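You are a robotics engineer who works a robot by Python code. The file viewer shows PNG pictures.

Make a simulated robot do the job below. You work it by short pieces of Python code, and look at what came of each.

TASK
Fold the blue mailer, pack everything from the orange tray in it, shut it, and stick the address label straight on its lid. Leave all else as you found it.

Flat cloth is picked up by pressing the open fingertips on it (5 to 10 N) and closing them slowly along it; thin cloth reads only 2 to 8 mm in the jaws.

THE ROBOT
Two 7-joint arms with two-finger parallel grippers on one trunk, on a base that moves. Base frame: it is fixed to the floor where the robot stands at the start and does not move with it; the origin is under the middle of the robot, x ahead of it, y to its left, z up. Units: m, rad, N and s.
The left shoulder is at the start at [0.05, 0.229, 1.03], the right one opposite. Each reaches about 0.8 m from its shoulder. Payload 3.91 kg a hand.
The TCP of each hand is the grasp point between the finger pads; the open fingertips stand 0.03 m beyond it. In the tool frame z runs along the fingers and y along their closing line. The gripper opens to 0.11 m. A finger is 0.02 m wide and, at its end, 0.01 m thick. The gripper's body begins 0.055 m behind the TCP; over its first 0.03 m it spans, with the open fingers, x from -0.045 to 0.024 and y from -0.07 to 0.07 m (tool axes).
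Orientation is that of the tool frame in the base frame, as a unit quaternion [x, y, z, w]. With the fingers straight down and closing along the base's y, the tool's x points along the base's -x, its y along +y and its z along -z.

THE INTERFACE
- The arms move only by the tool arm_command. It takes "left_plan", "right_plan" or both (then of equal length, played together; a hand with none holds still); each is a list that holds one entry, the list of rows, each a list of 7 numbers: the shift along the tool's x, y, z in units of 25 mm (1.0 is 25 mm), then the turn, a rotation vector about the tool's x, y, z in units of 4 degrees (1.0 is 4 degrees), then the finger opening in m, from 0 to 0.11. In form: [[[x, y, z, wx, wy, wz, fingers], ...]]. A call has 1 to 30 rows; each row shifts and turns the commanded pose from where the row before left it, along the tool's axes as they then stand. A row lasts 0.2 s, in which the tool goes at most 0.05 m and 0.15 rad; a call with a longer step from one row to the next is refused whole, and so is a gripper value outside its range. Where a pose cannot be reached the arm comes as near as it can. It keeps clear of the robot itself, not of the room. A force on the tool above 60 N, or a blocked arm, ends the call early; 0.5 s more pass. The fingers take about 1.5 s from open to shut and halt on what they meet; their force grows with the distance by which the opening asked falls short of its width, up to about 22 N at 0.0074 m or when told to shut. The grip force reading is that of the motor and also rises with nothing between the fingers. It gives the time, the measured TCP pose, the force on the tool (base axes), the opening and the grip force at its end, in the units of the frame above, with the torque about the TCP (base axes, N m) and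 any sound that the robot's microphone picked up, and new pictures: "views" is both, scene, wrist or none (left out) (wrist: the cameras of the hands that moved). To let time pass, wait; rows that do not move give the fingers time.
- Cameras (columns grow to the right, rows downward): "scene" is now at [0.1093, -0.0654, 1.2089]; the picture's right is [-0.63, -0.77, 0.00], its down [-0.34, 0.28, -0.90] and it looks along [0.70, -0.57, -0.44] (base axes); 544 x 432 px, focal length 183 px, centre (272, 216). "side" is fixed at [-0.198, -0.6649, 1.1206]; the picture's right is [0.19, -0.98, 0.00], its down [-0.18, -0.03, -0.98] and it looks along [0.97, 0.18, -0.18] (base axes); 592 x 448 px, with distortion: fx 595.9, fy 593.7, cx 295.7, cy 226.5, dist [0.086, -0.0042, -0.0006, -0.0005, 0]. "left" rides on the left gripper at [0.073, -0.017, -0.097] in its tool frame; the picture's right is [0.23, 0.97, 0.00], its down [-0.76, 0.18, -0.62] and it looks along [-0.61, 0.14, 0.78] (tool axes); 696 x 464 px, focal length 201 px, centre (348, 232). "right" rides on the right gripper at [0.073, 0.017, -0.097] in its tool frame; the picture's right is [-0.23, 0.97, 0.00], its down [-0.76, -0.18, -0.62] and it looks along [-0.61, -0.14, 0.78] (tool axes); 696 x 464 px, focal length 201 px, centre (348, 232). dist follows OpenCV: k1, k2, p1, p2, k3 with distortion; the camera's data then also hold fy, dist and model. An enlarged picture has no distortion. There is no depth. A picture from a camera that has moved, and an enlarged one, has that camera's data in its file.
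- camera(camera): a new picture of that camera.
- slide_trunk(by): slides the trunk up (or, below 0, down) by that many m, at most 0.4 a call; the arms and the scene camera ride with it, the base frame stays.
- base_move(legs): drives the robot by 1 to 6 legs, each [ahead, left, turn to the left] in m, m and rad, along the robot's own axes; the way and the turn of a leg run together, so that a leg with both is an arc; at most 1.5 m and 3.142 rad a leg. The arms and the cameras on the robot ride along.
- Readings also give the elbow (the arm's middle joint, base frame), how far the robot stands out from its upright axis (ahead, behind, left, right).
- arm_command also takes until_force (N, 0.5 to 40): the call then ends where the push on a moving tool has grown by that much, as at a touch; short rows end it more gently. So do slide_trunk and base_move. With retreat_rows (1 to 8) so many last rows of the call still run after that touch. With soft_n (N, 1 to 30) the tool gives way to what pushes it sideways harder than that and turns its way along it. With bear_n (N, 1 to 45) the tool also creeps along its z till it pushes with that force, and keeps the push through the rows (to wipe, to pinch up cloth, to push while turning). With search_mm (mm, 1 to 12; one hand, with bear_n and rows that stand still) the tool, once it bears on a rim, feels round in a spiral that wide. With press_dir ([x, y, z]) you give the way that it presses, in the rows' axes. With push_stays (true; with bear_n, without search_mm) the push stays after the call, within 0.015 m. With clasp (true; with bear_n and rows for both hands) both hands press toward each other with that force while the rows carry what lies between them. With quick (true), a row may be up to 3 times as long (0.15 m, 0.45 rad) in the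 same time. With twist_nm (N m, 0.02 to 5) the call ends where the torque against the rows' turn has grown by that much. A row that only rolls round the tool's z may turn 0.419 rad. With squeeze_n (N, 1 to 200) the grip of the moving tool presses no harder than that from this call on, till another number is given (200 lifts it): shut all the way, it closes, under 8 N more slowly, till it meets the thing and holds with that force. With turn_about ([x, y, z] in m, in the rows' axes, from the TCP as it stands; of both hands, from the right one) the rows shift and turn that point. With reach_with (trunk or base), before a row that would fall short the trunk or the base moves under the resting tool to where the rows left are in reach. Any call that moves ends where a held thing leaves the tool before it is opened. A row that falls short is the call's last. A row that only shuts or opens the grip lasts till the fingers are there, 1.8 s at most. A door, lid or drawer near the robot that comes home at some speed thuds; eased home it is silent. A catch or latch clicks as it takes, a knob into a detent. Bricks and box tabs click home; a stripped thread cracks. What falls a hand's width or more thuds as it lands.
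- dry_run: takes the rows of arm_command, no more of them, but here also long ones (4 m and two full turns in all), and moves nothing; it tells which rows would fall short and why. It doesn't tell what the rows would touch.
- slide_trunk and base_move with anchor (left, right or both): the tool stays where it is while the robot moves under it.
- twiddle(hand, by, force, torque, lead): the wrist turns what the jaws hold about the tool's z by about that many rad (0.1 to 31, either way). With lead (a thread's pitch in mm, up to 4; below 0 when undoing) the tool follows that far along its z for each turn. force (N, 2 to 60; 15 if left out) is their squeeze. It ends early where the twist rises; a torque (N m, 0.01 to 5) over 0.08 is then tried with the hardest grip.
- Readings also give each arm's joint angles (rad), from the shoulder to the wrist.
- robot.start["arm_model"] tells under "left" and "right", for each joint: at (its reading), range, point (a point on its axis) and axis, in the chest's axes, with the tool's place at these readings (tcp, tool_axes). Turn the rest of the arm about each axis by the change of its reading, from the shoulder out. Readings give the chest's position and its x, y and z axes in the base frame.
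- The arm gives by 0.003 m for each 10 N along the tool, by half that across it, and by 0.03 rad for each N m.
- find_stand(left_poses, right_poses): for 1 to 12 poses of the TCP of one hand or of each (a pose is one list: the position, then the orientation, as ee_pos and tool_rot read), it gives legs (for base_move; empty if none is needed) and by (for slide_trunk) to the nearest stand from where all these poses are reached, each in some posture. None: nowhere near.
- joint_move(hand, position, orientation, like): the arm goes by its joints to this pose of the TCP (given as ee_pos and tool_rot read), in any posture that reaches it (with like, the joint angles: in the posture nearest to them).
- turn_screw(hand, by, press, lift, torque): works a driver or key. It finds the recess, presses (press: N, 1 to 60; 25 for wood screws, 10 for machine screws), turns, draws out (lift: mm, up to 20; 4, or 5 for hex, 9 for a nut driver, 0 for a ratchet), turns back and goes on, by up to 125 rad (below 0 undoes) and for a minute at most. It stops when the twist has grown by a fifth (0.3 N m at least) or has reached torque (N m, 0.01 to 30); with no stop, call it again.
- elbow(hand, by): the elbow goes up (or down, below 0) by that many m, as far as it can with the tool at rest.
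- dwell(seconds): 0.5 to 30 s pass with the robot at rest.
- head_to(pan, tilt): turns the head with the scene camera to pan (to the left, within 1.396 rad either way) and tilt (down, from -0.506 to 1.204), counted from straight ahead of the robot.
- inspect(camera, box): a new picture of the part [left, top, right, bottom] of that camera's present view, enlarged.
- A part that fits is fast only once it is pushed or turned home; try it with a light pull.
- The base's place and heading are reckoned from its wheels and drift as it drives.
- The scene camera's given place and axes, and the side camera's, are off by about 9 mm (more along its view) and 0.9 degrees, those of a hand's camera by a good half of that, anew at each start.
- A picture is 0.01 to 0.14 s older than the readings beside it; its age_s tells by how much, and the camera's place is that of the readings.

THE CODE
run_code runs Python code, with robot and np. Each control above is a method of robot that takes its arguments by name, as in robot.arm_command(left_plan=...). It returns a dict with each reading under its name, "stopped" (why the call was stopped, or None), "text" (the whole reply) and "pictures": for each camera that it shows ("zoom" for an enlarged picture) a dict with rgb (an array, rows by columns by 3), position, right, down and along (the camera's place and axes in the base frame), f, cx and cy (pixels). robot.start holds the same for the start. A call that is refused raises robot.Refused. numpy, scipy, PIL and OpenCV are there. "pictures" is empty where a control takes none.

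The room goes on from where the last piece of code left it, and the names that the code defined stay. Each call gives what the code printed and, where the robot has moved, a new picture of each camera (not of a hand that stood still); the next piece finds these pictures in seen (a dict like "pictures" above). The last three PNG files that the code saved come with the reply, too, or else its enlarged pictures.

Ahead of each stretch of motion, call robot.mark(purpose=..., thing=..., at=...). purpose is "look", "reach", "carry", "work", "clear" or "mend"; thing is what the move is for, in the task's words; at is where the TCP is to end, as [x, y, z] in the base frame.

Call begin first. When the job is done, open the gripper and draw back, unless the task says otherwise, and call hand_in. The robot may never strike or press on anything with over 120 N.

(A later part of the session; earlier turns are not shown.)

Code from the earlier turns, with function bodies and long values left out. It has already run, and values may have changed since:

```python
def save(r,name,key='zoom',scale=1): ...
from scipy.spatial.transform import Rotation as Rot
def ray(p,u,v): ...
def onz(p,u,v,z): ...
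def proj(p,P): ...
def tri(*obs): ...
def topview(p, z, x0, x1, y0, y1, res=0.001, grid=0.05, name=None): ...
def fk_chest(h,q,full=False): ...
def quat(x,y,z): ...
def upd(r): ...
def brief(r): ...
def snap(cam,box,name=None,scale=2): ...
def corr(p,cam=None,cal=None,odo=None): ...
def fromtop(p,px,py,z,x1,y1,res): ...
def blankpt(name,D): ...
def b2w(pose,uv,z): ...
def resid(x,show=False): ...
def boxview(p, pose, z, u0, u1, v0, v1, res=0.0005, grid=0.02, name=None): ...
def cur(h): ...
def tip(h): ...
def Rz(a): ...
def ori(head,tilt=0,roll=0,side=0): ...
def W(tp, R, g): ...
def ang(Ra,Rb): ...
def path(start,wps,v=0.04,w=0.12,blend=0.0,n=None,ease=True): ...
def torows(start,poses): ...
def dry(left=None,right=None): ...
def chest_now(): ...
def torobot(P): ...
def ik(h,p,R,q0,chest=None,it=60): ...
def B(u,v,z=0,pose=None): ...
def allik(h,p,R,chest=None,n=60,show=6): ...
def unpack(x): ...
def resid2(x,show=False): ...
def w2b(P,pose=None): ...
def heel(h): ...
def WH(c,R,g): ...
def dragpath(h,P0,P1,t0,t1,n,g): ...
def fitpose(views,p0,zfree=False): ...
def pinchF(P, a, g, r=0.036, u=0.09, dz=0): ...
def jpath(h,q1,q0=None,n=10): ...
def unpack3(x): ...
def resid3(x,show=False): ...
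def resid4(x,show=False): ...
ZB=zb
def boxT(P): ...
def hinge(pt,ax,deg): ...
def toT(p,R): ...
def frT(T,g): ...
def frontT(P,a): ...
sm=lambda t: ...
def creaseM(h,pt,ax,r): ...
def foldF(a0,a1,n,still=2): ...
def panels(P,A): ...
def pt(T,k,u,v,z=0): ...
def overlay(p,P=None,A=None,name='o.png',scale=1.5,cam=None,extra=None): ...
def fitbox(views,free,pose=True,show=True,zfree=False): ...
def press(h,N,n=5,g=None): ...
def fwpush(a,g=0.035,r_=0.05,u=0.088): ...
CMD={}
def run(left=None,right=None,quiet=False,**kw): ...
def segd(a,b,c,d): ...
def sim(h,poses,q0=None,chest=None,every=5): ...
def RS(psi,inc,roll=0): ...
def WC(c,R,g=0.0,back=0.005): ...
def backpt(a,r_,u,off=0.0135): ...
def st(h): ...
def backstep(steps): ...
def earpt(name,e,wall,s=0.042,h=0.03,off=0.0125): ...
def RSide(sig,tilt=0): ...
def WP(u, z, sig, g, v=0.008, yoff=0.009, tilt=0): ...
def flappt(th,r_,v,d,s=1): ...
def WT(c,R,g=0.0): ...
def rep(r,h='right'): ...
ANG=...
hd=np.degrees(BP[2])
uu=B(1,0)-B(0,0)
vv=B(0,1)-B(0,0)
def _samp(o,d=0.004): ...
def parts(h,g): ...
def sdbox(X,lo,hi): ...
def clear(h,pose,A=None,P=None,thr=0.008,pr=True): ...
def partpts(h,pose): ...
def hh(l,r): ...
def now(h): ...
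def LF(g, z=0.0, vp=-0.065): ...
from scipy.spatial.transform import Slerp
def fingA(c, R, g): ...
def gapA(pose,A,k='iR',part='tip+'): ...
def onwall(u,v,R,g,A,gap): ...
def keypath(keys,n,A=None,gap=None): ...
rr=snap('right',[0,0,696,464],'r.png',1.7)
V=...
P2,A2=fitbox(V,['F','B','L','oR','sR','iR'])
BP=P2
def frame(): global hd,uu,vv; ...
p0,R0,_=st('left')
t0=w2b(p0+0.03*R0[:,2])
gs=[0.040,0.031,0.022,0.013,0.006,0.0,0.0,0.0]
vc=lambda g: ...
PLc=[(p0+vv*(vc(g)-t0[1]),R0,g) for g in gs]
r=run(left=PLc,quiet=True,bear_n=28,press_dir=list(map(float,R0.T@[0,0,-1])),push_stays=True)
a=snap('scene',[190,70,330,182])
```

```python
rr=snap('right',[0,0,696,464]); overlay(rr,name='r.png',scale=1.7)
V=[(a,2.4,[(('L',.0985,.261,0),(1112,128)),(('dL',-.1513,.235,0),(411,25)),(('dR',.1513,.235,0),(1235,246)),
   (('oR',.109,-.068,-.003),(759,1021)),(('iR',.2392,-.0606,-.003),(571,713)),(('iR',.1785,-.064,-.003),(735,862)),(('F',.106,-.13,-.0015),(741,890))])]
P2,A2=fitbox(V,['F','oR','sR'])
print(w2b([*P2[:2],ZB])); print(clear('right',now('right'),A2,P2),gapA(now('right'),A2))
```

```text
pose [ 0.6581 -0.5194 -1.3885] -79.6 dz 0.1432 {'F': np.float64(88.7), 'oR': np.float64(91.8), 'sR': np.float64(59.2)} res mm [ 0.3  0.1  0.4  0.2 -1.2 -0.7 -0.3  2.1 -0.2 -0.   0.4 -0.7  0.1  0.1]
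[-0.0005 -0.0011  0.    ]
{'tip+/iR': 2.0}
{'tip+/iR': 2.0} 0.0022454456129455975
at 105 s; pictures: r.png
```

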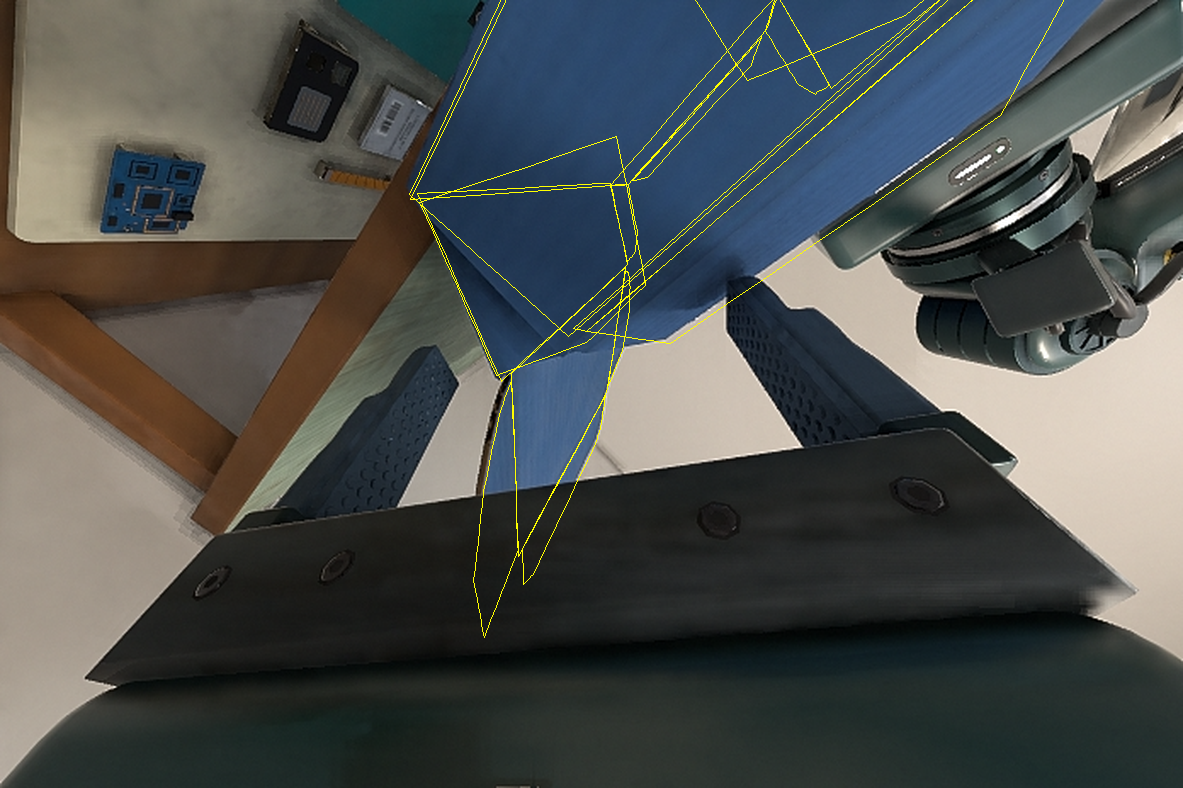

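```python
BP=P2; ANG.update(A2); ANG['eFR']=93; ANG['eBR']=93; frame()
def setside(A,o,tot,s='R'):
    A=dict(A); A['o'+s]=o; rest=tot-o; A['s'+s]=min(rest*0.85,88) if rest<100 else min(88,rest*0.85); A['i'+s]=rest-A['s'+s]; return A
def Bedge(ps):
    p,Rk,g=ps; X=np.array([w2b(p+Rk@[x,-g/2,z]) for x in(-.009,.009) for z in np.linspace(-0.02,0.029,15)]); X=X[X[:,0]<0.109]
    return X[X[:,1].argmin()]
def poseAB(u,v,Rk,A,vB,gap=0.0015):
    g=0.07
    for _ in range(5):
        ps=onwall(u,v,Rk,g,A,gap); g+=(vB-Bedge(ps)[1])/abs(Rk[:,1]@vv)
    return onwall(u,v,Rk,g,A,gap)
p,R=cur('right'); print(w2b(p+R[:,2]*0.025+R[:,1]*(0.054+0.0055)),Bedge(now('right')))
A0=dict(ANG)
K=[]
for u,v,Rk,tot,Bw,vB in[(0.070,0.021,RS(-4,17,31),152,62,0.098),(0.070,0.016,RS(-4,17,31),158,90,0.068),(0.070,0.016,RS(-4,20,25),178,90,0.068),(0.071,0.016,RS(-4,30,22),198,90,0.068)]:
    A=setside(ANG,93,tot); A['B']=Bw
    ps=poseAB(u,v,Rk,A,vB); K.append(ps); print(round(ps[2],4),Bedge(ps).round(3),clear('right',ps,A,pr=False),hh(now('left'),ps))
PR=path(st('right'),K,v=0.012,w=0.06,blend=0.002); print(len(PR),[round(p[2],3) for p in PR]); q=sim('right',PR,every=4)
```

```text
[0.0738 0.0232 0.0949] [0.1073 0.1114 0.0312]
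0.0927 [0.109 0.098 0.045] {'tip-/B': 3.4, 'tip-/L': 1.6, 'tip-/dR': 1.4, 'mid-/dR': 0.3, 'tip-/eBR': 3.4, 'tip+/iR': 0.4} (0.062, 'cam', 'mid+')
0.0633 [0.106 0.068 0.056] {'tip-/B': -1.8, 'mid-/B': 2.3, 'tip-/L': 2.7, 'mid-/L': 7.5, 'tip-/dR': 3.1, 'mid-/dR': 3.6, 'body/dR': 4.5, 'back/dR': -3.4, 'tip-/eBR': -1.9, 'mid-/eBR': 2.3, 'tip-/oR': -1.3, 'mid-/oR': 2.5, 'tip-/sR': 4.3, 'mid-/sR': 5.1, 'tip+/iR': 0.8, 'tip-/iR': 7.4} (0.06, 'cam', 'mid+')
0.0589 [0.108 0.068 0.053] {'tip-/B': -1.5, 'mid-/B': 1.3, 'tip-/L': 4.0, 'mid-/L': 5.7, 'tip-/dR': 4.0, 'mid-/dR': 4.2, 'blk-/dR': 7.5, 'body/dR': 3.0, 'back/dR': -7.0, 'tip-/eBR': -1.6, 'mid-/eBR': 1.3, 'tip-/oR': -1.2, 'mid-/oR': 1.3, 'tip-/sR': 5.8, 'mid-/sR': 5.8, 'tip+/iR': 0.9, 'tip-/iR': 7.9} (0.065, 'cam', 'mid+')
0.0569 [0.108 0.068 0.049] {'tip-/B': -1.4, 'mid-/B': 2.6, 'tip-/L': 4.6, 'mid-/L': 5.7, 'tip-/dR': 4.4, 'mid-/dR': 2.8, 'blk-/dR': 2.9, 'body/dR': -2.4, 'back/dR': -3.4, 'tip-/eBR': -1.4, 'mid-/eBR': 2.6, 'tip-/oR': -1.3, 'mid-/oR': 2.7, 'tip+/sR': 6.1, 'mid+/sR': 7.1, 'tip-/sR': 6.5, 'mid-/sR': 6.6, 'tip+/iR': 1.0, 'mid+/iR': 7.1} (0.069, 'cam', 'mid+')
10 [0.104, 0.095, 0.081, 0.066, 0.062, 0.059, 0.058, 0.058, 0.057, 0.057]
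0 e0.000 [ 1.17  0.8  -1.62  1.69 -0.75  0.02  2.54] el [ 0.09 -0.6   1.02] wr [ 0.38 -0.61  0.93]
4 e0.000 [ 1.24  0.77 -1.69  1.71 -0.66  0.03  2.43] el [ 0.1  -0.61  1.03] wr [ 0.39 -0.6   0.94]
8 e0.000 [ 1.59  0.67 -2.1   1.72 -0.49 -0.02  2.41] el [ 0.14 -0.62  1.11] wr [ 0.4  -0.6   0.96]
9 e0.000 [ 1.64  0.65 -2.15  1.72 -0.45 -0.03  2.4 ] el [ 0.15 -0.62  1.12] wr [ 0.4  -0.6   0.97]
{'tray': (np.float64(0.047), 'fore', 0), 'cab': (np.float64(0.075), 'fore', 0)}
at 105 s; pictures: none, as the robot has not moved
```

```python
K=[]
for u,v,Rk,tot,Bw,vB in[(0.071,0.016,RS(-3,15,33),153,62,0.093),(0.071,-0.002,RS(-2,15,30),160,90,0.068),(0.071,-0.002,RS(-2,17,20),178,90,0.068),(0.072,-0.002,RS(-2,28,14),200,90,0.068)]:
    A=setside(ANG,93,tot); A['B']=Bw
    ps=poseAB(u,v,Rk,A,vB); K.append(ps); print(round(ps[2],4),Bedge(ps).round(3),clear('right',ps,A,pr=False,thr=0.005),hh(now('left'),ps))
PR=path(st('right'),K,v=0.012,w=0.06,blend=0.002); print(len(PR),[round(p[2],3) for p in PR]); q=sim('right',PR,every=4)
```

```text
0.0943 [0.108 0.093 0.04 ] {'tip-/B': 1.5, 'tip-/L': 2.9, 'tip-/dR': 2.7, 'mid-/dR': 2.7, 'tip-/eBR': 1.5, 'tip+/iR': 0.3} (0.061, 'cam', 'mid+')
0.0819 [0.107 0.068 0.045] {'tip-/B': -1.6, 'mid-/B': 3.0, 'back/dR': -0.4, 'tip-/eBR': -1.6, 'mid-/eBR': 3.0, 'tip-/oR': -1.8, 'mid-/oR': 2.7, 'tip+/iR': 1.1} (0.05, 'cam', 'mid+')
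0.0736 [0.107 0.068 0.051] {'tip-/B': -1.4, 'mid-/B': -0.1, 'tip-/L': 2.6, 'mid-/L': 4.1, 'tip-/dR': 2.7, 'mid-/dR': 3.0, 'back/dR': 1.3, 'tip-/eBR': -1.4, 'mid-/eBR': -0.1, 'tip-/oR': -1.6, 'mid-/oR': -0.2, 'tip+/iR': 0.8} (0.056, 'cam', 'mid+')
0.0702 [0.108 0.068 0.053] {'tip-/B': -1.6, 'mid-/B': 0.2, 'tip-/L': 0.3, 'mid-/L': 1.1, 'tip-/dR': 0.2, 'mid-/dR': -0.2, 'blk-/dR': -0.6, 'body/dR': -4.1, 'tip-/eBR': -1.6, 'mid-/eBR': 0.2, 'tip-/oR': -1.3, 'mid-/oR': 0.2, 'tip+/sR': 4.6, 'tip-/sR': 4.4, 'mid-/sR': 4.4, 'tip+/iR': 1.3} (0.061, 'cam', 'mid+')
12 [0.105, 0.098, 0.091, 0.085, 0.08, 0.078, 0.075, 0.073, 0.072, 0.071, 0.071, 0.07]
0 e0.000 [ 1.14  0.8  -1.59  1.69 -0.76  0.02  2.53] el [ 0.09 -0.6   1.02] wr [ 0.38 -0.61  0.93]
4 e0.000 [ 1.08  0.78 -1.51  1.7  -0.74  0.11  2.39] el [ 0.09 -0.6   1.  ] wr [ 0.38 -0.6   0.93]
8 e0.000 [ 1.31  0.76 -1.77  1.72 -0.75  0.05  2.36] el [ 0.11 -0.61  1.05] wr [ 0.39 -0.6   0.94]
11 e0.000 [ 1.57  0.68 -2.07  1.73 -0.64 -0.    2.37] el [ 0.14 -0.62  1.1 ] wr [ 0.4  -0.6   0.96]
{'tray': (np.float64(0.037), 'fore', 2), 'cab': (np.float64(0.067), 'fore', 2)}
at 105 s; pictures: none, as the robot has not moved
```

```python
K=[]
for u,v,Rk,tot,Bw,vB in[(0.071,0.015,RS(-2,15,33),153,62,0.093),(0.071,-0.002,RS(1,14,29),160,90,0.069),(0.071,-0.004,RS(1,15,25),178,90,0.069),(0.072,-0.005,RS(1,21,21),194,90,0.069)]:
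    A=setside(ANG,93,tot); A['B']=Bw
    ps=poseAB(u,v,Rk,A,vB); K.append(ps); print(round(ps[2],4),Bedge(ps).round(3),clear('right',ps,A,pr=False,thr=0.003))
PR=path(st('right'),K,v=0.012,w=0.06,blend=0.002); print(len(PR),[round(p[2],3) for p in PR])
robot.mark(purpose='work',thing='blue mailer: back wall upright, right inner wall over the ears',at=list(map(float,PR[-1][0])))
r=run(right=PR+[PR[-1]]*2,quiet=True,until_force=18); rep(r); rep(r,'left')
ANG.update(A)
a=snap('scene',[190,70,330,182]); overlay(a,name='a.png',scale=2.4)
```

```text
0.0948 [0.106 0.093 0.039] {'tip-/B': 1.4, 'tip-/L': 2.7, 'tip-/dR': 2.6, 'mid-/dR': 2.6, 'tip-/eBR': 1.4, 'tip+/iR': 0.9}
0.0805 [0.078 0.069 0.041] {'tip-/B': -0.8, 'mid-/B': -0.5, 'back/dR': -4.3, 'tip-/eBR': -0.5, 'mid-/eBR': -0.5, 'tip-/oR': -0.4, 'mid-/oR': -0.4, 'tip+/iR': 1.3}
0.0791 [0.077 0.069 0.034] {'tip-/B': -0.8, 'mid-/B': -0.2, 'back/dR': -2.9, 'tip-/eBR': -0.2, 'mid-/eBR': -0.2, 'tip-/oR': 0.5, 'mid-/oR': -0.2, 'tip+/iR': 1.0}
0.077 [0.081 0.069 0.032] {'tip-/B': -0.7, 'mid-/B': 0.7, 'back/dR': -2.7, 'tip-/eBR': -0.4, 'mid-/eBR': 0.7, 'tip-/oR': -0.1, 'mid-/oR': 0.2, 'tip+/iR': 0.8}
9 [0.105, 0.1, 0.094, 0.087, 0.08, 0.079, 0.078, 0.077, 0.077]
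None F uvz [-1.3  0.8  2.3] tip [0.0726 0.0369 0.0532] w 0.0781 0.6 el [0.1062, -0.6055, 1.02] q [1.176, 0.759, -1.604, 1.672, -0.911, 0.18, 2.477] {}
None F uvz [-0.5 -0.4 27.9] tip [-0.0131 -0.0671  0.0027] w 0.0032 5.4 el [0.7746, -0.1571, 1.075] q [1.438, 0.538, -1.667, 1.503, -1.52, 1.332, -1.105] {}
at 108 s; pictures: scene, right, side, a.png
```

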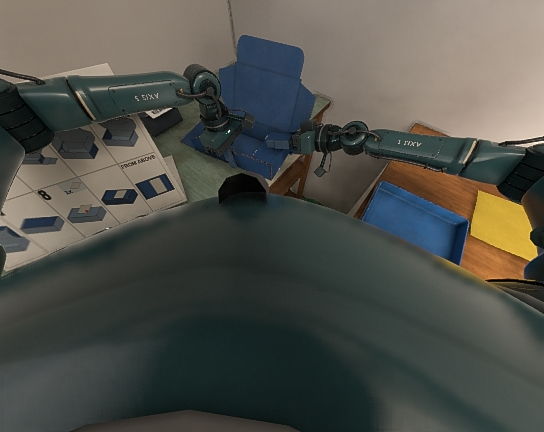

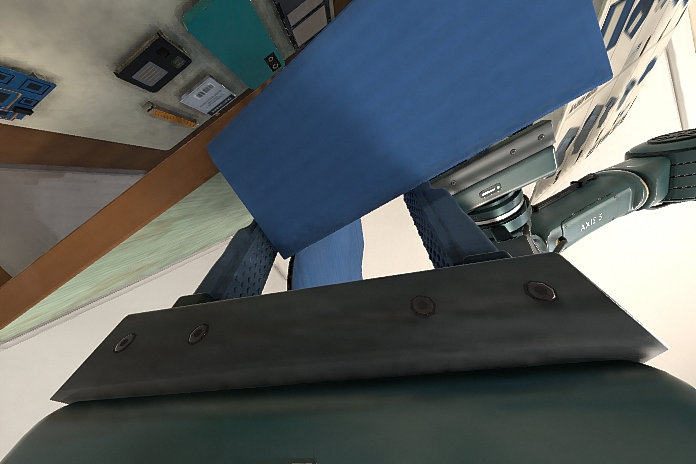

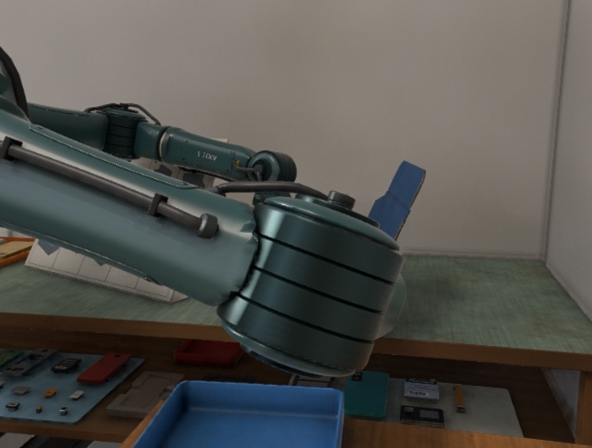

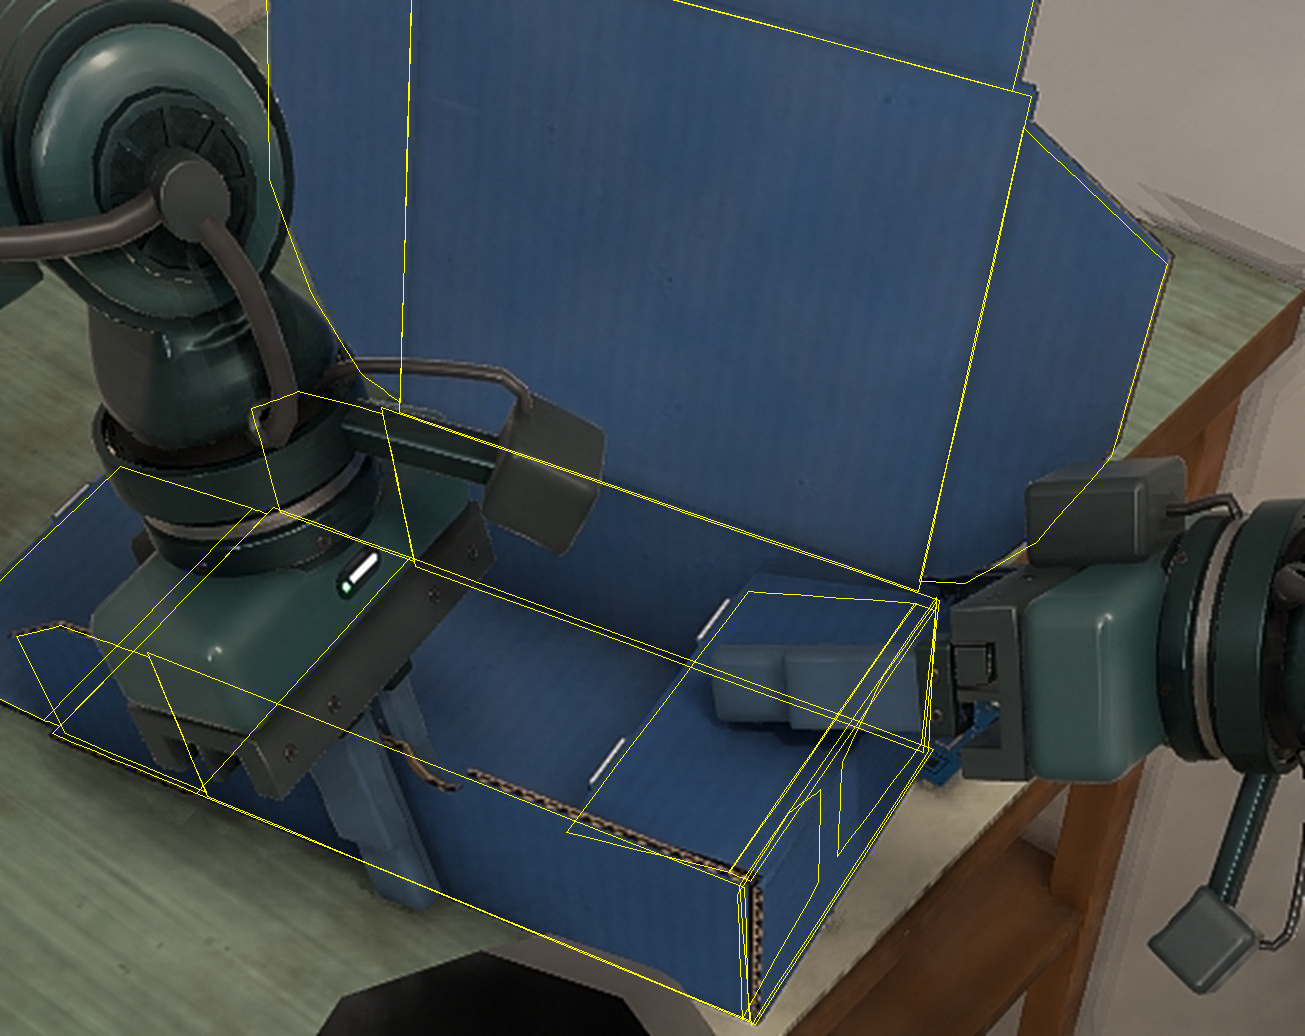

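```python
V=[(a,2.4,[(('iR',.2392,.0606,-.003),(752,574)),(('iR',.243,-.035,-.003),(606,762)),(('iR',.243,.035,-.003),(712,620)),(('oR',.1715,-.068,-.003),(762,879))])]
_,A2=fitbox(V,['oR','sR','iR'],pose=False); print(A2['oR']+A2['sR']+A2['iR'],gapA(now('right'),A2),clear('right',now('right'),A2,pr=False,thr=0.003))
def rOf(ps,A):
    T=panels(BP,A)['iR']; p,Rk,g=ps; c=p+Rk[:,2]*0.025+Rk[:,1]*(g/2+0.0055); return (np.linalg.inv(T)@[*c,1])[:3]-[0.1785,0,0]
print(rOf(now('right'),A2))
def oninner(r_,v,Rk,g,A,gap=0.001):
    T=panels(BP,A)['iR']; d=0.012
    for _ in range(4):
        ps=fingA((T@[0.1785+r_,v,-d,1])[:3],Rk,g); d-=gapA(ps,A)-gap
    return fingA((T@[0.1785+r_,v,-d,1])[:3],Rk,g)
keys=[(0.031,-0.005,RS(1,21,21),0.077,190),
      (0.031,-0.004,RS(-16,23,22),0.089,195),
      (0.032,-0.003,RS(-35,29,22),0.099,200),
      (0.034,-0.001,RS(-55,52,35),0.078,215),
      (0.037,0.003,RSide(18),0.056,232),
      (0.040,0.004,RSide(6),0.036,250)]
for r_,v,Rk,g,tot in keys:
    A=setside(ANG,91,tot); ps=oninner(r_,v,Rk,g,A); pb=ps[0]+0.03*Rk[:,2]-Rk[:,1]*g/2
    print(tot,'B',w2b(pb).round(3),clear('right',ps,A,pr=False,thr=0.005),hh(now('left'),ps))
```

```text
pose [ 0.6581 -0.5194 -1.3885] -79.6 dz -0.0161 {'oR': np.float64(89.1), 'sR': np.float64(69.4), 'iR': np.float64(33.6)} res mm [ 1.9  0.2 -0.6 -0.5 -0.4  0.3 -0.5  4.1]
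192.1399825677206 -4.6122672974736705e-05 {'tip-/B': 0.2, 'mid-/B': 1.4, 'back/dR': -3.3, 'tip-/eBR': 0.5, 'mid-/eBR': 1.4, 'tip-/oR': 0.9, 'mid-/oR': 0.5, 'tip+/iR': -0.4}
[ 0.0291 -0.0042 -0.014 ]
190 B [0.073 0.072 0.04 ] {'tip-/B': -0.6, 'mid-/B': -0.3, 'body/dR': 0.2, 'back/dR': -2.0, 'tip-/eBR': 0.8, 'mid-/eBR': -0.3, 'tip-/oR': 2.8, 'mid-/oR': -0.3, 'tip+/iR': 0.5} (0.056, 'cam', 'mid+')
195 B [0.1   0.078 0.032] {'tip-/B': 2.6, 'tip-/eBR': 2.6, 'tip-/oR': 1.9, 'tip+/iR': 0.5, 'mid+/iR': 4.8} (0.055, 'cam', 'mid+')
200 B [0.134 0.068 0.026] {'tip+/iR': 0.5} (0.047, 'cam', 'blk+')
215 B [0.142 0.01  0.018] {'tip+/iR': 0.9} (0.022, 'cam', 'blk+')
232 B [0.128 0.003 0.014] {'tip+/iR': 0.4} (0.024, 'cam', 'body')
250 B [0.12  0.004 0.017] {'tip+/iR': 0.6} (0.013, 'cam', 'body')
at 108 s; pictures: none, as the robot has not moved
```

```python
ANG.update(A2)
def keypath2(keys,n,side='R',fn=None,gap=0.0,w=0.13):
    Rs=Rot.from_matrix([k[2] for k in keys]); L=[0]
    for a,b in zip(keys[:-1],keys[1:]): L.append(L[-1]+max(ang(a[2],b[2])/w,abs(a[3]-b[3])/0.011,abs(a[4]-b[4])/9))
    sl=Slerp(L,Rs); out=[];As=[]
    for i in range(1,n+1):
        t=i/n; e=1.2/n; k=1/(1-e); t=k*t*t/(2*e) if t<e else (1-k*(1-t)**2/(2*e) if t>1-e else k*(t-e/2))
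        s=t*L[-1]; hw=min(0.7,s,L[-1]-s); ss=np.clip(np.linspace(s-hw,s+hw,9),0,L[-1])
        Rk=sl(ss).mean().as_matrix(); r_,v,g,tot=[np.interp(ss,L,[k_[j] for k_ in keys]).mean() for j in(0,1,3,4)]
        A=setside(ANG,90.5,tot,side); out.append((fn or oninner)(r_,v,Rk,g,A,gap)); As.append(A)
    return out,As,L[-1]
keys=[(0.029,-0.004,cur('right')[1],0.077,193),
      (0.030,-0.002,RS(-16,23,22),0.089,197),
      (0.031,0.001,RS(-35,29,22),0.096,202),
      (0.033,0.007,RS(-55,52,35),0.076,216),
      (0.036,0.012,RSide(18),0.055,233),
      (0.038,0.012,RSide(6),0.034,250)]
PR,As,L=keypath2(keys,18); print(L)
prev=now('right')
for i,(ps,A) in enumerate(zip(PR,As)):
    pb=ps[0]+0.03*ps[1][:,2]-ps[1][:,1]*ps[2]/2
    print(i,'B',w2b(pb).round(3),round(ps[2],3),round(ang(prev[1],ps[1]),3),clear('right',ps,A,pr=False,thr=0.004),hh(now('left'),ps)); prev=ps
fin=[W(B(0.1035,0.012,0.024),RSide(2),0.022),W(B(0.1052,0.012,0.024),RSide(0),0.012),W(B(0.1055,0.012,0.024),RSide(0),0.0)]
print([w2b(p[0]+0.03*p[1][:,2]).round(4) for p in PR[-2:]],hh(now('left'),fin[-1]))
q=sim('right',PR+fin,every=4); r=dry(right=PR+fin)
```

```text
16.216271558570032
0 B [0.079 0.075 0.036] 0.079 0.052 {'tip-/B': 1.0, 'mid-/B': 3.2, 'back/dR': -2.6, 'tip-/eBR': 1.0, 'mid-/eBR': 3.2, 'tip-/oR': 0.9, 'mid-/oR': 1.3, 'tip+/sR': 3.9, 'mid+/sR': 3.4, 'tip+/iR': -0.1, 'mid+/iR': 3.3} (0.059, 'cam', 'mid+')
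1 B [0.09  0.078 0.033] 0.084 0.123 {'tip-/B': 2.3, 'tip-/eBR': 2.3, 'tip-/oR': 2.0, 'mid+/sR': 3.2, 'tip+/iR': 0.2, 'mid+/iR': 3.1} (0.059, 'cam', 'mid+')
2 B [0.101 0.079 0.03 ] 0.088 0.125 {'tip-/oR': 3.7, 'mid+/sR': 3.2, 'tip+/iR': -0.3, 'mid+/iR': 2.7} (0.058, 'cam', 'mid+')
3 B [0.113 0.078 0.028] 0.091 0.125 {'mid+/sR': 3.8, 'tip+/iR': -0.6, 'mid+/iR': 3.4} (0.056, 'cam', 'mid+')
4 B [0.124 0.074 0.026] 0.094 0.125 {'tip+/iR': -0.7, 'mid+/iR': 3.7} (0.054, 'cam', 'blk+')
5 B [0.134 0.068 0.024] 0.095 0.122 {'tip+/iR': -0.6} (0.048, 'cam', 'blk+')
6 B [0.138 0.058 0.022] 0.092 0.124 {'tip+/iR': -0.5} (0.043, 'cam', 'blk+')
7 B [0.141 0.047 0.019] 0.088 0.125 {'tip+/iR': -0.1} (0.038, 'cam', 'blk+')
8 B [0.143 0.037 0.018] 0.084 0.125 {'tip+/iR': -0.3} (0.034, 'cam', 'blk+')
9 B [0.143 0.027 0.017] 0.08 0.125 {'tip+/iR': -0.4} (0.029, 'cam', 'blk+')
10 B [0.142 0.019 0.017] 0.076 0.117 {'tip+/iR': -0.3} (0.026, 'cam', 'blk+')
11 B [0.139 0.016 0.016] 0.072 0.114 {'tip+/iR': -0.0} (0.025, 'cam', 'blk+')
12 B [0.136 0.014 0.015] 0.067 0.125 {'tip+/iR': 0.3} (0.026, 'cam', 'blk+')
13 B [0.133 0.013 0.014] 0.062 0.125 {'tip+/iR': 0.3} (0.026, 'cam', 'body')
14 B [0.131 0.012 0.014] 0.057 0.12 {'tip+/iR': -0.1} (0.028, 'cam', 'body')
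15 B [0.127 0.012 0.016] 0.049 0.086 {'tip+/iR': -0.5} (0.027, 'cam', 'body')
16 B [0.122 0.012 0.018] 0.038 0.103 {'tip+/iR': -0.2} (0.022, 'cam', 'body')
17 B [0.12  0.012 0.019] 0.034 0.044 {'tip+/iR': -0.1} (0.021, 'cam', 'body')
[array([0.1031, 0.012 , 0.0212]), array([0.1032, 0.012 , 0.0208])] (0.012, 'cam', 'cam')
0 e0.000 [ 1.26  0.75 -1.73  1.7  -0.89  0.06  2.53] el [ 0.11 -0.61  1.03] wr [ 0.39 -0.6   0.93]
4 e0.000 [ 1.6   0.62 -2.18  1.98 -0.13 -0.72  2.27] el [ 0.15 -0.62  1.11] wr [ 0.39 -0.51  0.94]
8 e0.000 [ 1.57  0.5  -2.01  2.01  0.46 -1.09  2.22] el [ 0.19 -0.61  1.1 ] wr [ 0.43 -0.46  0.98]
12 e0.000 [ 1.55  0.47 -1.83  1.83  1.06 -1.09  2.  ] el [ 0.2  -0.61  1.1 ] wr [ 0.47 -0.5   1.03]
16 e0.000 [ 1.54  0.36 -1.76  1.49  1.55 -1.23  1.61] el [ 0.23 -0.6   1.1 ] wr [ 0.53 -0.56  1.04]
20 e0.000 [ 1.56  0.26 -1.77  1.38  1.6  -1.37  1.58] el [ 0.26 -0.59  1.1 ] wr [ 0.56 -0.55  1.05]
{'tray': (np.float64(0.054), 'fore', 0), 'cab': (np.float64(0.082), 'fore', 0)}
every row is in reach
at 108 s; pictures: scene, side
```

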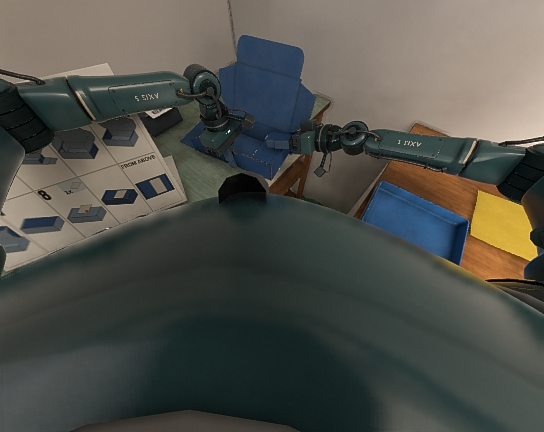

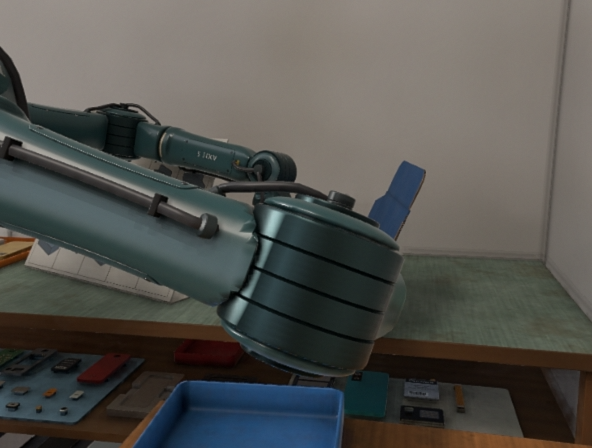

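```python
def gB(r_,v,Rk,tot,uB=0.1112):
    g=0.04; A=setside(ANG,90.5,tot)
    for _ in range(4):
        ps=oninner(r_,v,Rk,g,A,0); g+=uB-w2b(ps[0]+0.03*Rk[:,2]-Rk[:,1]*g/2)[0]
    return (r_,v,Rk,g,tot)
keys=[(0.029,-0.004,cur('right')[1],0.077,193),
      (0.030,-0.002,RS(-16,23,22),0.089,196),
      (0.030,0.001,RS(-35,29,22),0.093,198),
      (0.031,0.007,RS(-55,52,35),0.058,201),
      gB(0.032,0.012,RSide(19),206),gB(0.035,0.012,RSide(11,-1),228),gB(0.038,0.012,RSide(5,-2),250)]
print([round(k[3],3) for k in keys])
PR,As,L=keypath2(keys,20); print(L)
prev=now('right')
for i,(ps,A) in enumerate(zip(PR,As)):
    pb=ps[0]+0.03*ps[1][:,2]-ps[1][:,1]*ps[2]/2
    print(i,'B',w2b(pb).round(3),round(ps[2],3),round(ang(prev[1],ps[1]),3),clear('right',ps,A,pr=False,thr=0.003),hh(now('left'),ps)); prev=ps
print(w2b(PR[-1][0]+0.03*PR[-1][1][:,2]))
```

```text
[0.077, 0.089, 0.093, 0.058, np.float64(0.041), np.float64(0.035), np.float64(0.025)]
19.179916895499765
0 B [0.079 0.075 0.036] 0.079 0.055 {'tip-/B': 1.0, 'back/dR': -2.5, 'tip-/eBR': 1.0, 'tip-/oR': 0.9, 'mid-/oR': 1.5, 'tip+/iR': -0.1} (0.059, 'cam', 'mid+')
1 B [0.091 0.078 0.033] 0.084 0.13 {'tip-/B': 2.5, 'tip-/eBR': 2.5, 'tip-/oR': 2.2, 'tip+/iR': 0.1} (0.058, 'cam', 'mid+')
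2 B [0.103 0.079 0.031] 0.089 0.132 {'tip+/iR': -0.4} (0.057, 'cam', 'mid+')
3 B [0.115 0.076 0.029] 0.091 0.132 {'tip+/iR': -0.9} (0.055, 'cam', 'mid+')
4 B [0.126 0.071 0.029] 0.092 0.132 {'tip+/iR': -0.6} (0.052, 'cam', 'blk+')
5 B [0.133 0.062 0.029] 0.089 0.128 {'tip+/iR': -0.4} (0.045, 'cam', 'blk+')
6 B [0.135 0.05  0.028] 0.083 0.132 {'tip+/iR': -0.4} (0.039, 'cam', 'blk+')
7 B [0.134 0.039 0.029] 0.076 0.133 {'tip+/iR': -0.4} (0.033, 'cam', 'blk+')
8 B [0.132 0.029 0.031] 0.069 0.133 {'tip+/iR': -0.4} (0.028, 'cam', 'blk+')
9 B [0.128 0.02  0.033] 0.062 0.131 {'tip+/iR': -0.4} (0.024, 'cam', 'blk+')
10 B [0.124 0.015 0.034] 0.056 0.115 {'tip+/iR': -0.4} (0.019, 'cam', 'body')
11 B [0.12  0.014 0.034] 0.052 0.131 {'tip+/iR': -0.5} (0.016, 'cam', 'body')
12 B [0.117 0.013 0.034] 0.047 0.133 {'tip+/iR': -0.7} (0.013, 'cam', 'body')
13 B [0.113 0.012 0.034] 0.043 0.132 {'tip+/iR': -0.8} (0.017, 'cam', 'body')
14 B [0.111 0.012 0.033] 0.04 0.085 {'tip-/oR': 1.0, 'tip+/iR': -0.6} (0.022, 'cam', 'body')
15 B [0.111 0.012 0.031] 0.038 0.058 {'tip-/oR': 0.4, 'tip+/iR': 0.1} (0.022, 'cam', 'body')
16 B [0.111 0.012 0.028] 0.035 0.056 {'tip-/oR': 0.8, 'tip+/iR': -0.6} (0.023, 'cam', 'body')
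17 B [0.111 0.012 0.025] 0.031 0.047 {'tip-/oR': 0.5, 'tip+/iR': 0.0} (0.021, 'cam', 'cam')
18 B [0.111 0.012 0.022] 0.027 0.044 {'tip-/oR': 0.6, 'tip+/iR': -0.3} (0.017, 'cam', 'cam')
19 B [0.111 0.012 0.02 ] 0.025 0.018 {'tip-/oR': 1.1, 'tip+/iR': -0.1} (0.016, 'cam', 'cam')
[0.0987 0.0118 0.0216]
at 108 s; pictures: none, as the robot has not moved
```

```python
robot.mark(purpose='work',thing='blue mailer: right inner wall down',at=list(map(float,PR[-1][0])))
r=run(right=PR,quiet=True,until_force=25); rep(r); rep(r,'left'); print(r['text'][-300:])
ANG.update(As[-1])
a=snap('scene',[190,70,330,182]); overlay(a,name='a.png',scale=2.4)
l=snap('left',[0,0,696,464],'l.png',1.7); c=snap('side',[int(189),int(200),int(449),int(397)],'c.png',2)
```

```text
None F uvz [3.4 0.8 4.1] tip [0.0987 0.0132 0.0247] w 0.0262 2.9 el [0.2617, -0.5902, 1.128] q [1.665, 0.278, -1.922, 1.398, 1.759, -1.189, 1.538] {}
None F uvz [ 0.1  0.3 26.7] tip [-0.0131 -0.0672  0.0028] w 0.0032 5.3 el [0.7736, -0.1602, 1.0689] q [1.443, 0.538, -1.665, 1.504, -1.518, 1.337, -1.103] {}
 travel left (down, up): [-0.33, 0.173]
robot x, y, heading: [0.2776, -0.1287, -0.918]
stands out: [0.556, 0.295, 0.435, 0.366]
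chest position: [0.2802, -0.1295, 1.1086]
chest axes: [[0.6079, -0.794, 0.0027], [0.794, 0.6079, 0.0006], [-0.0021, 0.0017, 1.0]]
head pan, tilt: [0.0, 1.1]
stops so far: 1
at 113 s; pictures: scene, right, side, a.png, l.png, c.png
```

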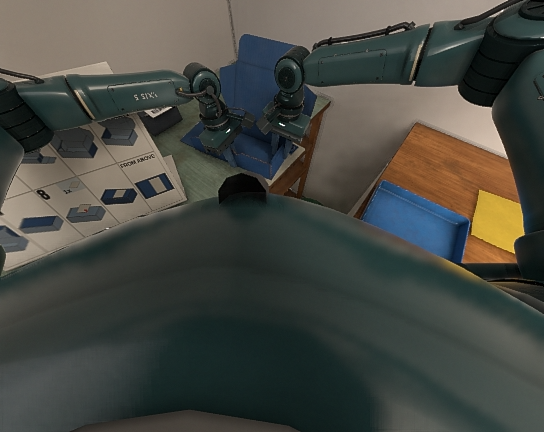

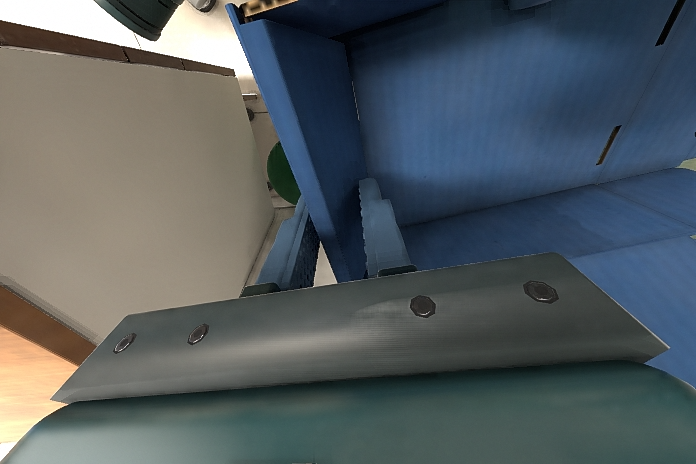

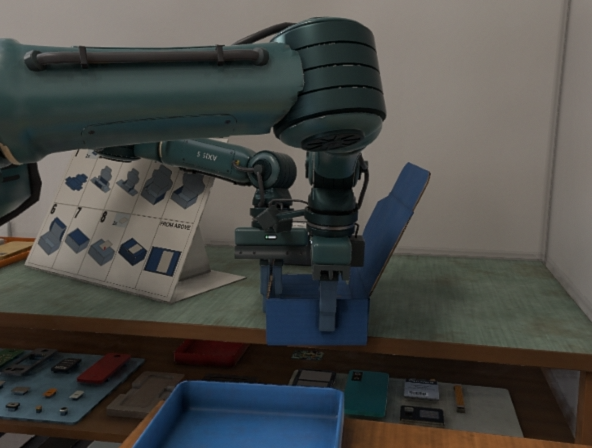

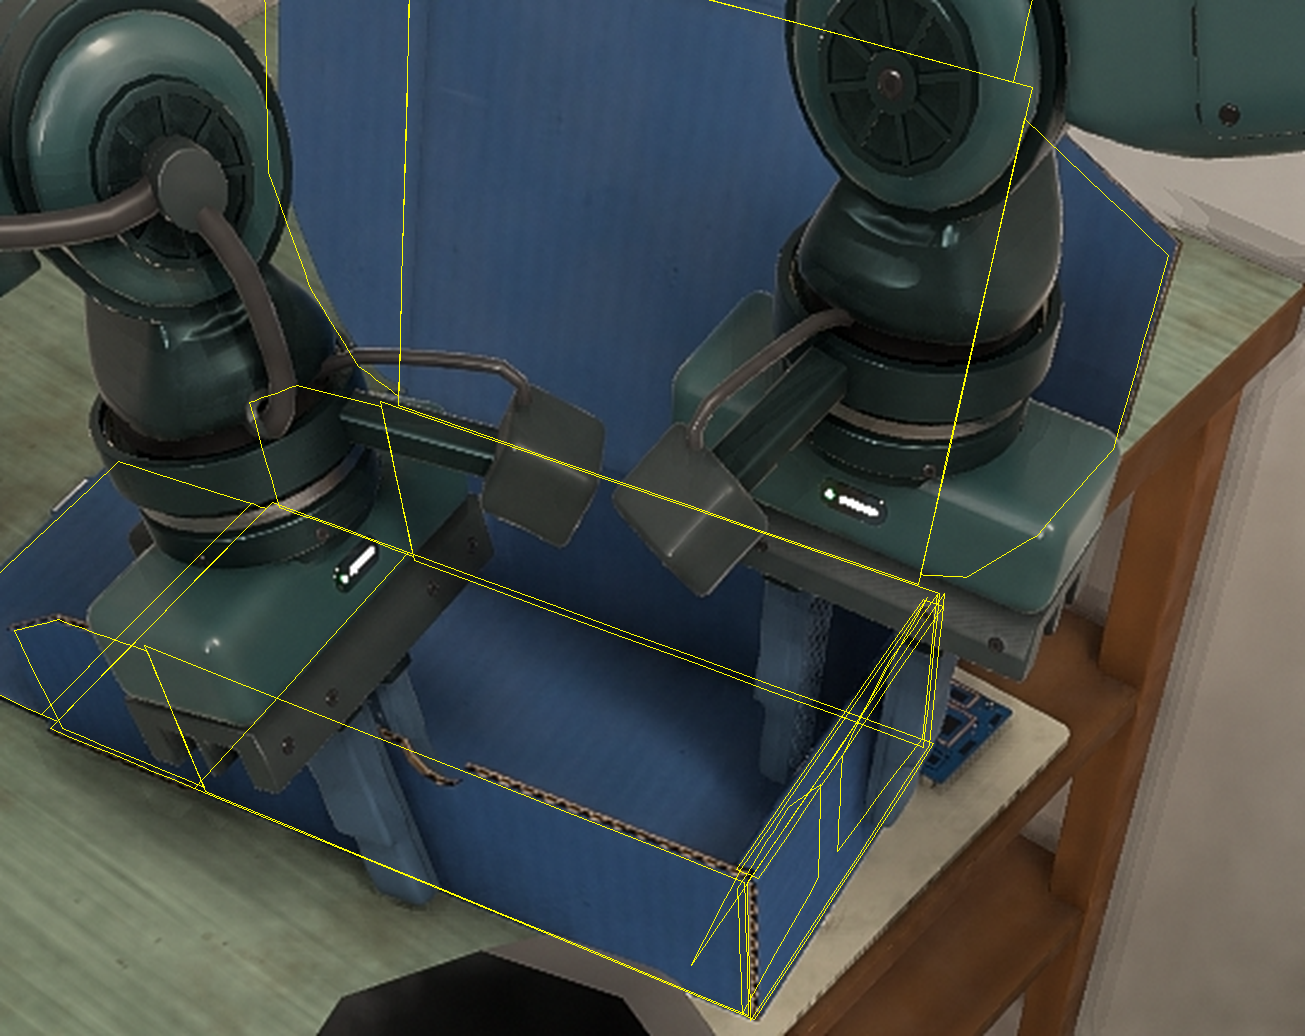

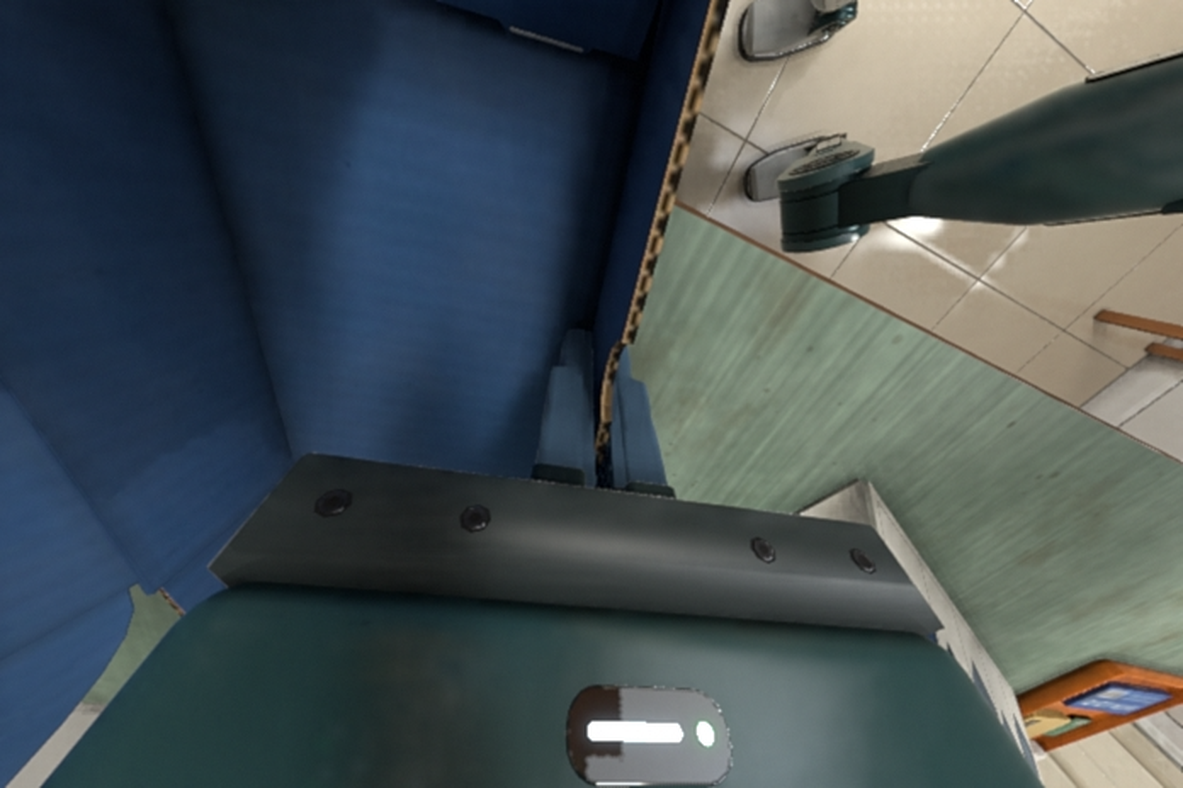

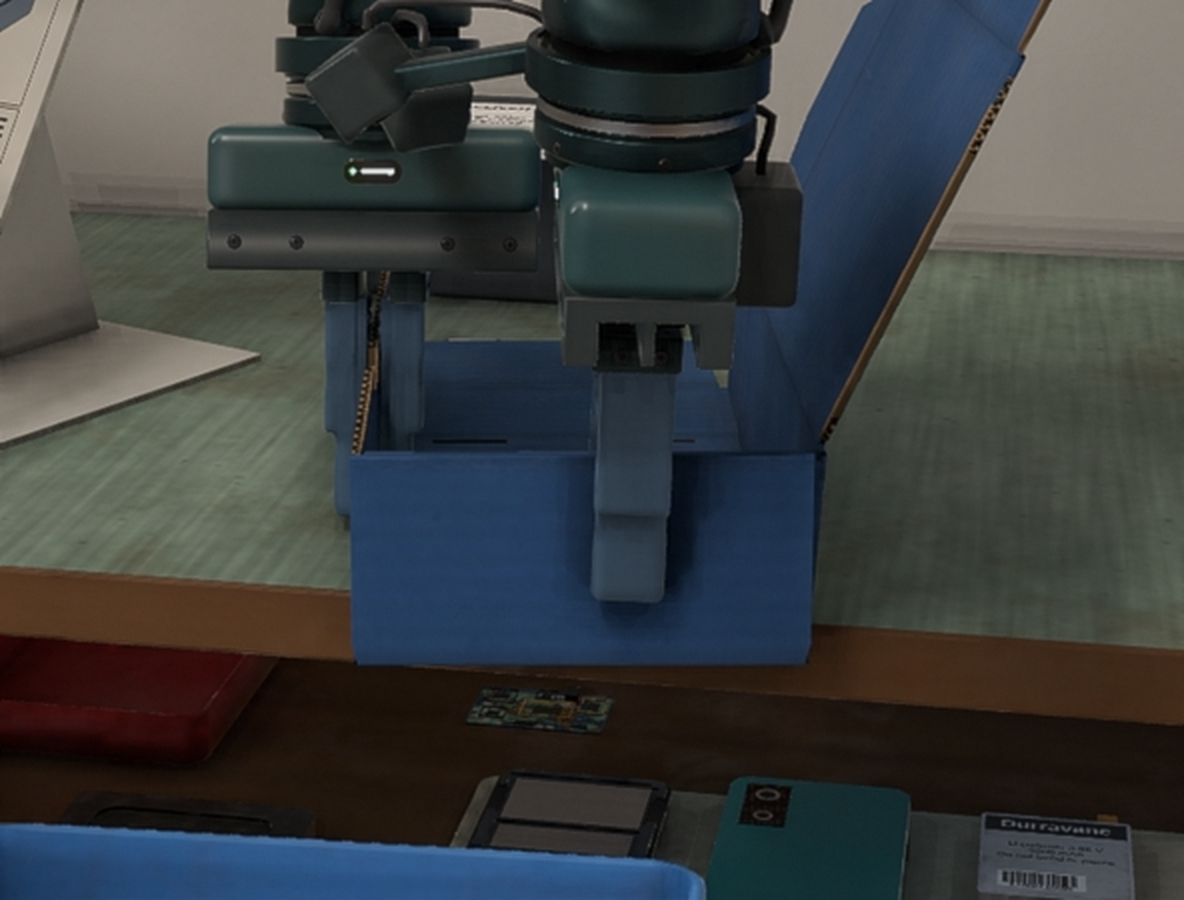

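```python
fin=[W(B(0.1015,0.012,0.022),RSide(4,-2),0.018),W(B(0.1040,0.012,0.022),RSide(2.5,-2),0.011),W(B(0.1053,0.012,0.022),RSide(1.5,-2),0.004),W(B(0.1053,0.012,0.022),RSide(1,-2),0.0)]
fin+=[fin[-1]]*3
robot.mark(purpose='work',thing='blue mailer: press the right inner wall out till its tabs click',at=list(map(float,fin[-1][0])))
r=run(right=fin,quiet=True); rep(r); rep(r,'left'); print([k for k in r.keys()]); print(r['text'][:400])
c=snap('side',[int(189),int(200),int(449),int(397)],'c.png',2); rr=snap('right',[200,0,500,200],'r.png',1.7)
```

```text
None F uvz [-4.6  0.3  2.8] tip [0.1024 0.0116 0.0246] w 0.0213 21.0 el [0.2682, -0.5878, 1.1345] q [1.672, 0.248, -1.943, 1.368, 1.784, -1.22, 1.529] {}
None F uvz [ 0.1 -0.4 27.8] tip [-0.013  -0.0672  0.0028] w 0.0032 5.8 el [0.7726, -0.1601, 1.071] q [1.438, 0.538, -1.667, 1.503, -1.522, 1.333, -1.107] {}
['stopped', 'text', 'time_s', 'left_ee_pos', 'left_tool_rot', 'left_force', 'left_mean force', 'left_still pressing with', 'left_torque', 'left_gripper_width', 'left_grasp_force', 'left_joint angles', 'left_elbow', 'right_ee_pos', 'right_tool_rot', 'right_force', 'right_mean force', 'right_torque', 'right_gripper_width', 'right_grasp_force', 'right_joint angles', 'right_elbow', "right joints allow a turn about the tool's z of", 'trunk travel left (down, up)', 'robot x, y, heading', 'stands out', 'chest position', 'chest axes', 'head pan, tilt', 'stops so far', 'pictures']
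time_s: 114.5
left_ee_pos: [0.6635, -0.4503, 0.8343]
left_tool_rot: [-0.085, 0.993, -0.004, -0.082]
left_force: [-0.3, 0.3, 28.5]
left_mean force: [-0.18, 0.35, 27.82]
left_still pressing with: 28
left_torque: [-0.17, -0.12, 0.2]
left_gripper_width: 0.0032
left_grasp_force: 5.8
left_joint angles: [1.438, 0.538, -1.667, 1.503, -1.522, 1.333, -1.107]
left_elbow: [0.7726, -0.1601, 1.071]
right_ee_pos
at 115 s; pictures: scene, right, side, c.png, r.png
```

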